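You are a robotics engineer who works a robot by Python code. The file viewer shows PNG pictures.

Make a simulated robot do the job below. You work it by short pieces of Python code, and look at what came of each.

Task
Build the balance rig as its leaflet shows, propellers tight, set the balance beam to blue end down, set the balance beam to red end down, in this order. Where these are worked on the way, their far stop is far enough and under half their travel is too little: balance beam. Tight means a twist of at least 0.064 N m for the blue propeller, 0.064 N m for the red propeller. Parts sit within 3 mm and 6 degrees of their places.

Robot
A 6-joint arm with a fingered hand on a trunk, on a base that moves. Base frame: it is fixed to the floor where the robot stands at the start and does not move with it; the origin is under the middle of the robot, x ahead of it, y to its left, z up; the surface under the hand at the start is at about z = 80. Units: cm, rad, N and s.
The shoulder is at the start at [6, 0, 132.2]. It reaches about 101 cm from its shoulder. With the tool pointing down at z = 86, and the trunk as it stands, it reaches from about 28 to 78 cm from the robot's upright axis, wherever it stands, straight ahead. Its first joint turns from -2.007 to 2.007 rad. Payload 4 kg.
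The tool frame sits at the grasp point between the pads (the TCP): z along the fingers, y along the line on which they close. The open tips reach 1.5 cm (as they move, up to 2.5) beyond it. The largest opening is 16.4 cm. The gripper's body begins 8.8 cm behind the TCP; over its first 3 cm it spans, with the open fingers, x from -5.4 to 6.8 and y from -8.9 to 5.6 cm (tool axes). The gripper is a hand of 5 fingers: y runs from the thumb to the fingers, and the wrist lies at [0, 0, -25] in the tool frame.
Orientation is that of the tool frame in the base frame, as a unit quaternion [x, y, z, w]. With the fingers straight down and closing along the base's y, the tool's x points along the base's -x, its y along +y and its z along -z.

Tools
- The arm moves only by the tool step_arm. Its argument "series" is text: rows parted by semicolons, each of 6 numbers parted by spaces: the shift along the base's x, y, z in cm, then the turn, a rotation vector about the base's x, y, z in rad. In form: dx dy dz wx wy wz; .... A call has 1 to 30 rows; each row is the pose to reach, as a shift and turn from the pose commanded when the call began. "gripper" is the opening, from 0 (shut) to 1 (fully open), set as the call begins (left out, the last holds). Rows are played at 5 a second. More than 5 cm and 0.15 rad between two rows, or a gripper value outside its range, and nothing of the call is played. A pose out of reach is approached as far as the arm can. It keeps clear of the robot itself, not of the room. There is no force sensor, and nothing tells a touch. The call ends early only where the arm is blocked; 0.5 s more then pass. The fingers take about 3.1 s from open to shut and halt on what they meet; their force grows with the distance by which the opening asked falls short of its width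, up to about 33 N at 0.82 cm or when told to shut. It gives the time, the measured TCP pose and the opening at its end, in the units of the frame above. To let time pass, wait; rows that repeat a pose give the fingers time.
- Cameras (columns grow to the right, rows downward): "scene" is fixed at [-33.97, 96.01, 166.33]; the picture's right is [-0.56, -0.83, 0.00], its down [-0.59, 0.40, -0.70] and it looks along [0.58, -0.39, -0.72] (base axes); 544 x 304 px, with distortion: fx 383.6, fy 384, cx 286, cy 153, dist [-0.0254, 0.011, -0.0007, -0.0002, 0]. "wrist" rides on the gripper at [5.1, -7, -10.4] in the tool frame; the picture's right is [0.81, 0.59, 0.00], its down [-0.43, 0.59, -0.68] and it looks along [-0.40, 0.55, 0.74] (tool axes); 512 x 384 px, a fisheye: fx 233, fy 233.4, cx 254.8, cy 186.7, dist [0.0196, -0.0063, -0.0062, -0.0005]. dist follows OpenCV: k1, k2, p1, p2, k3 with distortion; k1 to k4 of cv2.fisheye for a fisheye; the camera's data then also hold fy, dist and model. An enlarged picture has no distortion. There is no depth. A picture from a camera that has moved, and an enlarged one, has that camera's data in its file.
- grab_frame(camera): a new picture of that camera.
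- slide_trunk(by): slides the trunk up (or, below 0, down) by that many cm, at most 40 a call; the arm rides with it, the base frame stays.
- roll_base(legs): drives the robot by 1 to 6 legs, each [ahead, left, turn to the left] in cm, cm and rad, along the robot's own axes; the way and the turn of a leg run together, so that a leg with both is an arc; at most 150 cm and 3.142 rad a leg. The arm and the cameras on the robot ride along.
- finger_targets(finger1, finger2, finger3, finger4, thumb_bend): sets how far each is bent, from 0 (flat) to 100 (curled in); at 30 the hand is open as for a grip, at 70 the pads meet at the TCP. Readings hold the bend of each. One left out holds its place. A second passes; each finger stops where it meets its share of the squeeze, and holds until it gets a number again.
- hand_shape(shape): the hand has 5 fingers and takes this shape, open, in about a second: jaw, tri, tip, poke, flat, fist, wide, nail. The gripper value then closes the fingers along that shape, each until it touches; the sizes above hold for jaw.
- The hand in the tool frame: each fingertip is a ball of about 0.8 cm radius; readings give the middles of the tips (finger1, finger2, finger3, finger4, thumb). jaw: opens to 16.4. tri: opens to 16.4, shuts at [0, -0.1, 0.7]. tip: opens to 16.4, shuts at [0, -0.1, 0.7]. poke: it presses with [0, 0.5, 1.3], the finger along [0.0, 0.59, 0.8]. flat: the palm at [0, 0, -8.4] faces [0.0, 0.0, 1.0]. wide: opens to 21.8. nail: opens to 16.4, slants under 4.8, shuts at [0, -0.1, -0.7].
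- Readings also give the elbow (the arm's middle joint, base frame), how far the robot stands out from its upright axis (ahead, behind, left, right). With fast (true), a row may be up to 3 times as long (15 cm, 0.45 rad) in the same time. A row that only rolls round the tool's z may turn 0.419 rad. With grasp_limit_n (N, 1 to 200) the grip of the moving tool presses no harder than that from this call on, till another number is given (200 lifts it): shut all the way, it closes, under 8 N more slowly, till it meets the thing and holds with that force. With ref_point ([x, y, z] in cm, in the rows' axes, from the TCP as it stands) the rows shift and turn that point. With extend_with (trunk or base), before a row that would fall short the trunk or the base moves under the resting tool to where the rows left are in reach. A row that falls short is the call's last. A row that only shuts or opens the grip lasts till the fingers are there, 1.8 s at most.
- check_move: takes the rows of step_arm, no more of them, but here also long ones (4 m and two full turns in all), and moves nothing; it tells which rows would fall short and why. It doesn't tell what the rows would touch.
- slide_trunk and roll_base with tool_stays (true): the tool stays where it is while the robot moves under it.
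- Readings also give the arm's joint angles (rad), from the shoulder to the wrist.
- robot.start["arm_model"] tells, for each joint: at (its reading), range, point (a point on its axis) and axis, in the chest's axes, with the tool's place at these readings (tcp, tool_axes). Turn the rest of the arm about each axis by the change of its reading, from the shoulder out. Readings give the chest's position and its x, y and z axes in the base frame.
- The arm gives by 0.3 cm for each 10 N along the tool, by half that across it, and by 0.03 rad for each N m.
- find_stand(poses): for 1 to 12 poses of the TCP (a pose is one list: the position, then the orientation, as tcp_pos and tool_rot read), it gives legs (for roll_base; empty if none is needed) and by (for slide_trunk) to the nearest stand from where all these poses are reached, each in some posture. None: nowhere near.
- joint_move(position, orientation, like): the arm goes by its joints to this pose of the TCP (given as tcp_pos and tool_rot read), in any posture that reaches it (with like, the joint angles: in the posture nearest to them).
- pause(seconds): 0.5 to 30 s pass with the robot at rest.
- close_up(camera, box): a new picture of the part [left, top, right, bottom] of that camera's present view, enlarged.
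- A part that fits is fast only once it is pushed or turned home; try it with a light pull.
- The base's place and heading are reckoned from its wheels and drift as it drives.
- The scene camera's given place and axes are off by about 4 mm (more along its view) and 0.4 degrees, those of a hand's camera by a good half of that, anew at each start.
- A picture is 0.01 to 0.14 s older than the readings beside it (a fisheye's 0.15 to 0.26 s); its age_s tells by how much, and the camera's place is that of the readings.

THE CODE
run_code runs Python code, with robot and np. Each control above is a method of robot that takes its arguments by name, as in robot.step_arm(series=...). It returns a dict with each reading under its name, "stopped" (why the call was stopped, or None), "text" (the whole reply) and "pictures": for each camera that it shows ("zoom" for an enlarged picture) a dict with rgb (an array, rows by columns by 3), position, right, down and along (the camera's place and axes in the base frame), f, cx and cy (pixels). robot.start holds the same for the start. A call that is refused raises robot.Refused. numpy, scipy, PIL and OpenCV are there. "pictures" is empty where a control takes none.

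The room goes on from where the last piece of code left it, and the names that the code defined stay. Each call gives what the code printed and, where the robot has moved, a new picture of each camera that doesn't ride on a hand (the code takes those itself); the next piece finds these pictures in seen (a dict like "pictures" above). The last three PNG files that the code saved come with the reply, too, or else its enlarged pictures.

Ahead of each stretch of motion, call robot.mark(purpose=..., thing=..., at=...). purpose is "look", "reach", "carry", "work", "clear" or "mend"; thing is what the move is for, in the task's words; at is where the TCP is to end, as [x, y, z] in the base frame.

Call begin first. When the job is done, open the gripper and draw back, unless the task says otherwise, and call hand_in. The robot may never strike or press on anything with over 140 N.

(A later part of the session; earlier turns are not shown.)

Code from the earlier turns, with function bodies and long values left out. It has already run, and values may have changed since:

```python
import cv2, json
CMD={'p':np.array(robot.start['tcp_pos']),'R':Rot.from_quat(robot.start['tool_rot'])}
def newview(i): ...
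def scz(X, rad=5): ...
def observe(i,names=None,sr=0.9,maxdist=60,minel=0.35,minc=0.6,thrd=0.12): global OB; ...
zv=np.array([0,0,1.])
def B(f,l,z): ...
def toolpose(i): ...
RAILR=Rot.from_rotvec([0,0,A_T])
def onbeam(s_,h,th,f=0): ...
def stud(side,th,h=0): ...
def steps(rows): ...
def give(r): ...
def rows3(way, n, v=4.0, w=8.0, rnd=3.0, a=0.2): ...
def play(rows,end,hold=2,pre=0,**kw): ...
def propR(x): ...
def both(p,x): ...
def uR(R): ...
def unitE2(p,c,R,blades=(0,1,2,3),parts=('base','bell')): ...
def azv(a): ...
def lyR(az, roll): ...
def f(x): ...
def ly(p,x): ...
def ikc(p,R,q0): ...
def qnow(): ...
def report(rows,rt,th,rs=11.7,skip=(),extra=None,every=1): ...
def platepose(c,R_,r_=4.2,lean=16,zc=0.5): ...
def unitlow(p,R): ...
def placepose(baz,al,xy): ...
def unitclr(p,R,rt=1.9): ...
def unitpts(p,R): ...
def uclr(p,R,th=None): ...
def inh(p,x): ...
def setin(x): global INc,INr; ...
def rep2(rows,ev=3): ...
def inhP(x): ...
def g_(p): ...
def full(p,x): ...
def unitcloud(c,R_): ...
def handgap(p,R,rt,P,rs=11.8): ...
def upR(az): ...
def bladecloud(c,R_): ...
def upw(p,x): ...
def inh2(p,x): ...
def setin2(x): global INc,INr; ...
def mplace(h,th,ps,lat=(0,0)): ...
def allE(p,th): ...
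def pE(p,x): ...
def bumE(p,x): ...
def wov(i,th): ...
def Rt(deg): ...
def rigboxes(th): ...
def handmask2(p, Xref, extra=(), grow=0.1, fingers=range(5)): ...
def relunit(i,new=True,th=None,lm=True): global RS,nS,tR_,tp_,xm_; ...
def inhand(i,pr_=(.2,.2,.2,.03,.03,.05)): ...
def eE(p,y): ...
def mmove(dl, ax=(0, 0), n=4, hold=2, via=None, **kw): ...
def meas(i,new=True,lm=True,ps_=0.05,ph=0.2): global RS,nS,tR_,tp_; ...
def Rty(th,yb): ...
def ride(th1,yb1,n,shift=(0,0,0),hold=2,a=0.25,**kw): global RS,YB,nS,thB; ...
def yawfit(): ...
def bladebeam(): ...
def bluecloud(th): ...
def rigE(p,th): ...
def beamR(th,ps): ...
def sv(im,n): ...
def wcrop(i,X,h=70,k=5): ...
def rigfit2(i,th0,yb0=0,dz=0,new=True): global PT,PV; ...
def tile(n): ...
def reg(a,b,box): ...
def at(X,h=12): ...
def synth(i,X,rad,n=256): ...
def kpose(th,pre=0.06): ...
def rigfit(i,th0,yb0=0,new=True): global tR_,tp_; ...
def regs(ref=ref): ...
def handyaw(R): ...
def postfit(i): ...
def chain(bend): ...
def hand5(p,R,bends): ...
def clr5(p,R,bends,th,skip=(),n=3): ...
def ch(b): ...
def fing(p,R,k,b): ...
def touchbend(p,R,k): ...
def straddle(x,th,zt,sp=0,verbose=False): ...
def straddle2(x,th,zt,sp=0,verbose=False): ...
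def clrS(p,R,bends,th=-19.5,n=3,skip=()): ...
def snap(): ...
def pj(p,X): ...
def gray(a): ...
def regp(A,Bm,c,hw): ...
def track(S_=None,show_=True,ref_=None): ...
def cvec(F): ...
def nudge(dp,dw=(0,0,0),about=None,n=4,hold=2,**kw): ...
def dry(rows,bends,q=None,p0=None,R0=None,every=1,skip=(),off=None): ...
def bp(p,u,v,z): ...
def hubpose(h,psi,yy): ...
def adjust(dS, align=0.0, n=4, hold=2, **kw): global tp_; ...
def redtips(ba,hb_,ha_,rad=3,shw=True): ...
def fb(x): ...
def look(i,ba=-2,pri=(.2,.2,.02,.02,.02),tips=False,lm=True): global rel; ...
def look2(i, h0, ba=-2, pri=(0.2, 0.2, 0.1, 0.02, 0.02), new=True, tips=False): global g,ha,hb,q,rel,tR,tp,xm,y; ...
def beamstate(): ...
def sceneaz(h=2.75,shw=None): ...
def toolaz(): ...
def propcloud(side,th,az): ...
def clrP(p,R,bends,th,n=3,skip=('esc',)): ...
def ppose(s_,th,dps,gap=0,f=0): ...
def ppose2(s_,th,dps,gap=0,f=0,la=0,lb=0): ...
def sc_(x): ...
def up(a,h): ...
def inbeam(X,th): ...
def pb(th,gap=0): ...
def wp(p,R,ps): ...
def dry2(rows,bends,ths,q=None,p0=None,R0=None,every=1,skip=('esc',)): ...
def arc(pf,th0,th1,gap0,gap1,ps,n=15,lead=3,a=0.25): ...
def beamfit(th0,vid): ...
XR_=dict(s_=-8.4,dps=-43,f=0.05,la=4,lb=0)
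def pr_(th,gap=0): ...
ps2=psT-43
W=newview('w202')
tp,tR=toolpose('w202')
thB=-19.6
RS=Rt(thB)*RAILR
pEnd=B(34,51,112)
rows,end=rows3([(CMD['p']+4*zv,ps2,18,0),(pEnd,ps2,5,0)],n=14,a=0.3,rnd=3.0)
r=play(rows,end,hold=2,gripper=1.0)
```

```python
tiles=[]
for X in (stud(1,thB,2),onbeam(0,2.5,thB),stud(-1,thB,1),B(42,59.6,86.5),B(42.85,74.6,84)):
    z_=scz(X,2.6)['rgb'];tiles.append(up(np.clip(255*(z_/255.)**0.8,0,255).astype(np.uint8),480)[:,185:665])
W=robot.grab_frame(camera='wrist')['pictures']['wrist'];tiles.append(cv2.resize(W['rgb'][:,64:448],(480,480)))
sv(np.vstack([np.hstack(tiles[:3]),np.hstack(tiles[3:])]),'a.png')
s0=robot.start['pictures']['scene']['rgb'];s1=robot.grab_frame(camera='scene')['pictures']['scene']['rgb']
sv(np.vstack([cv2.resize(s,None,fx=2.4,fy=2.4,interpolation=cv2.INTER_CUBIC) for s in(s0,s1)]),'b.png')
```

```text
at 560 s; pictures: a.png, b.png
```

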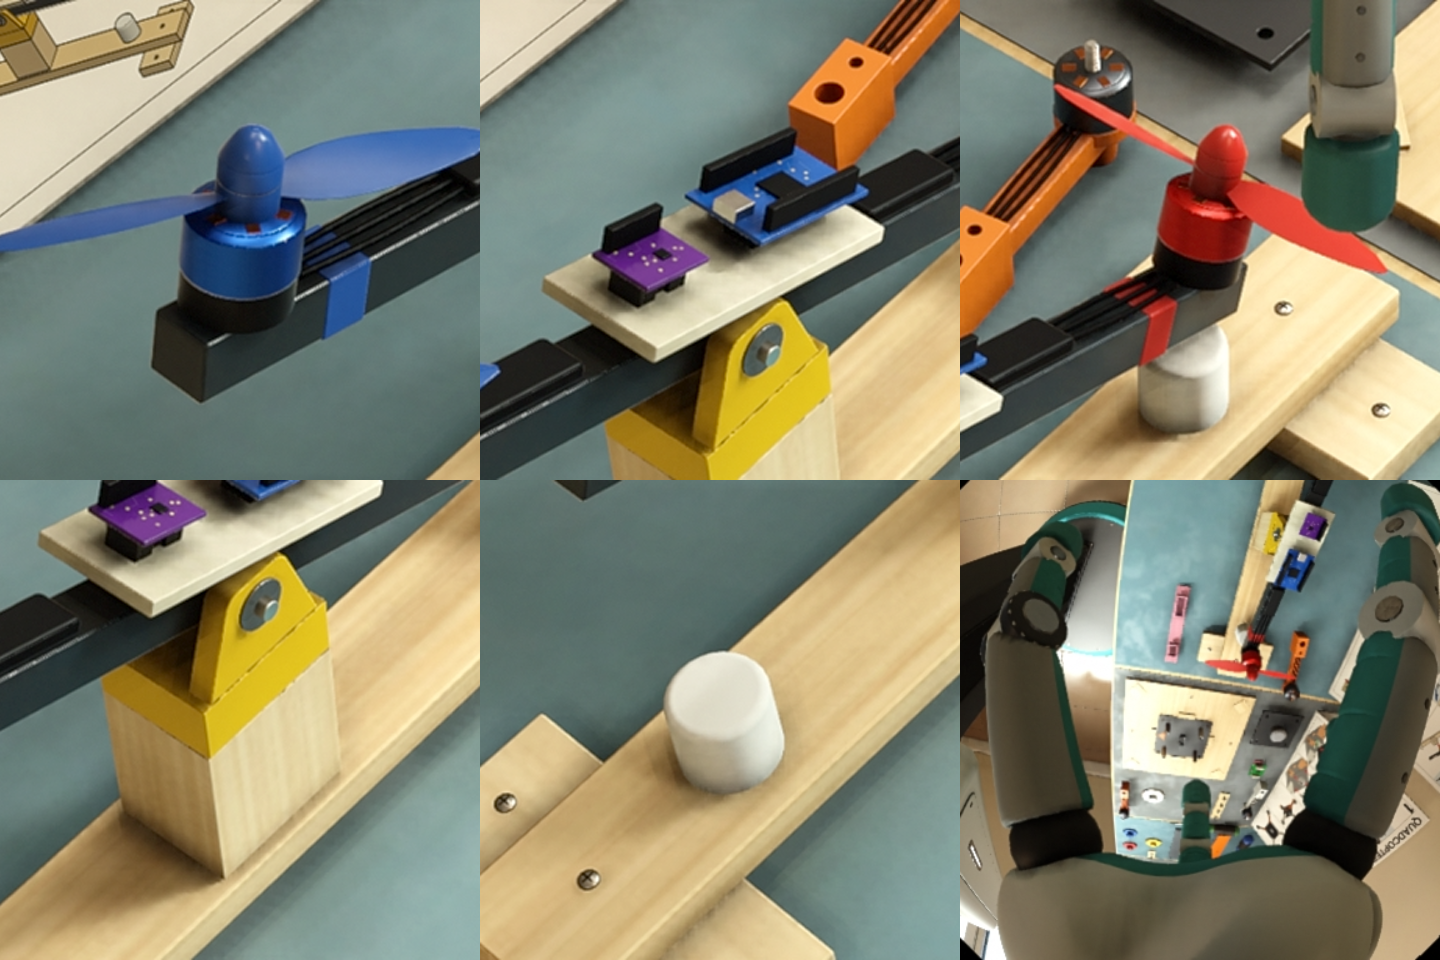

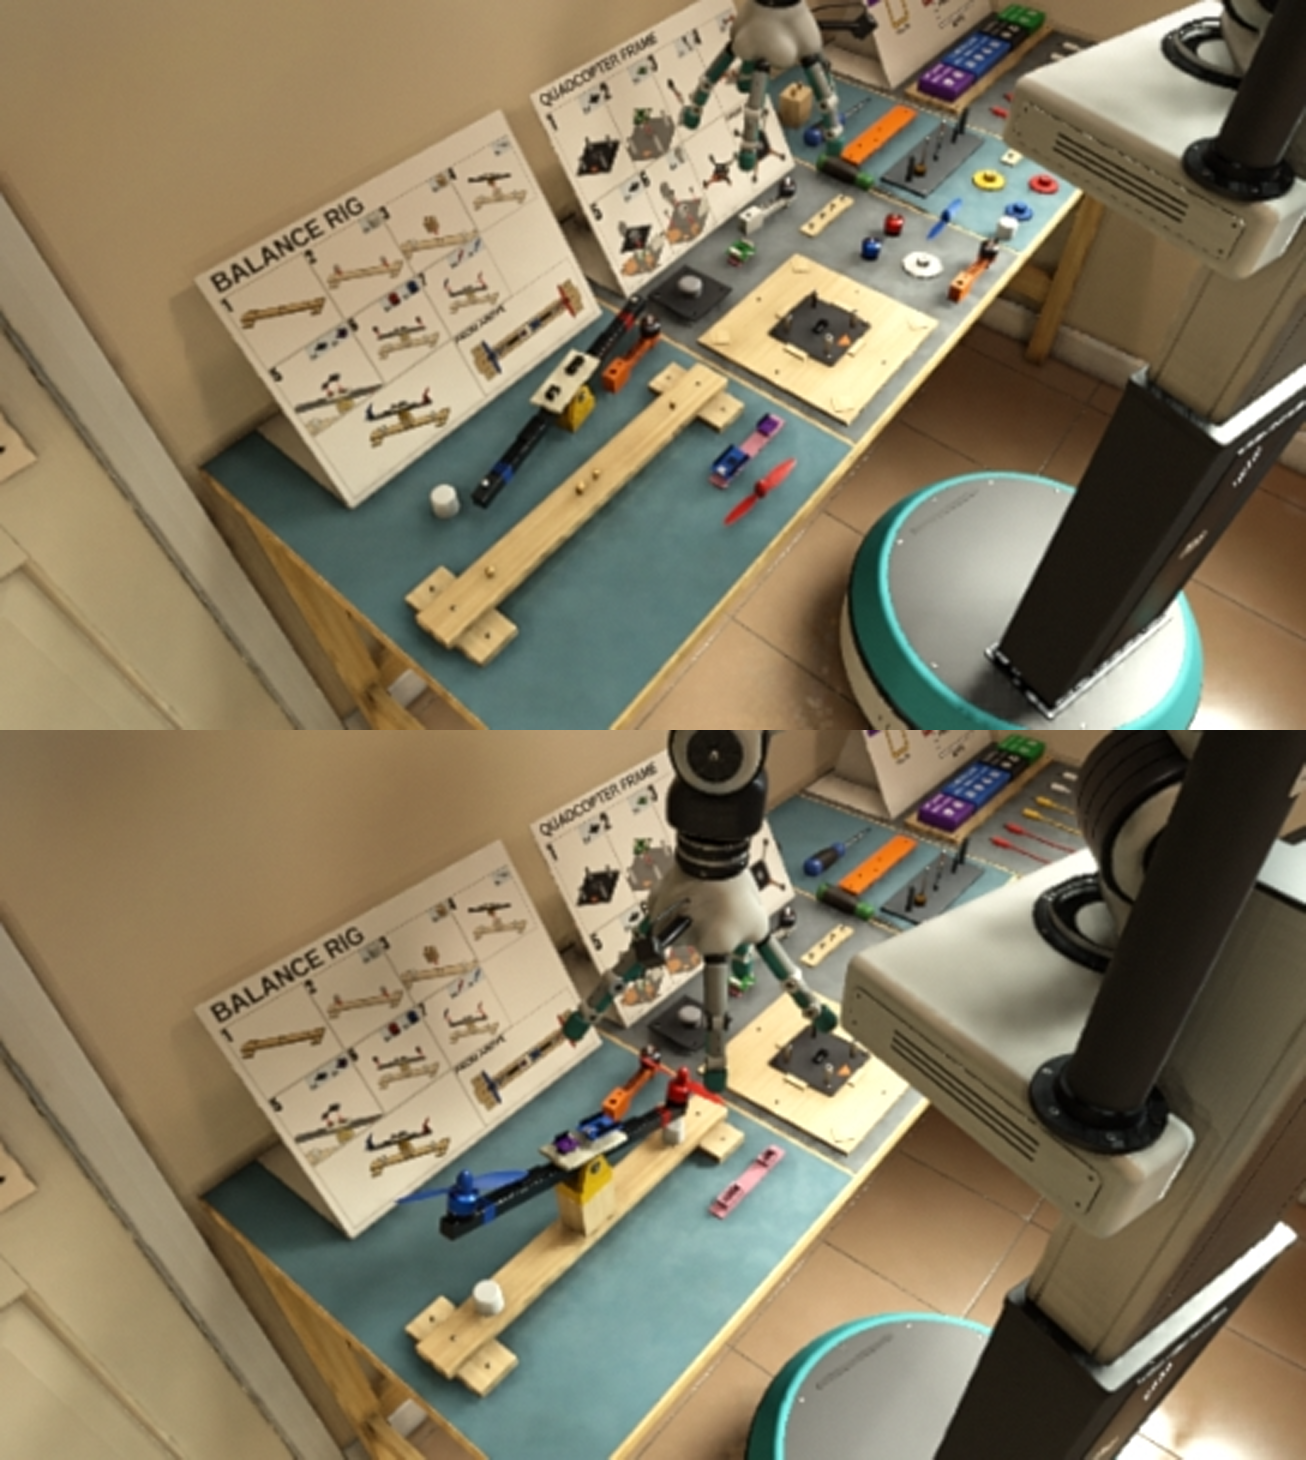

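Request:
hand_in()

```text
Handed in.
```

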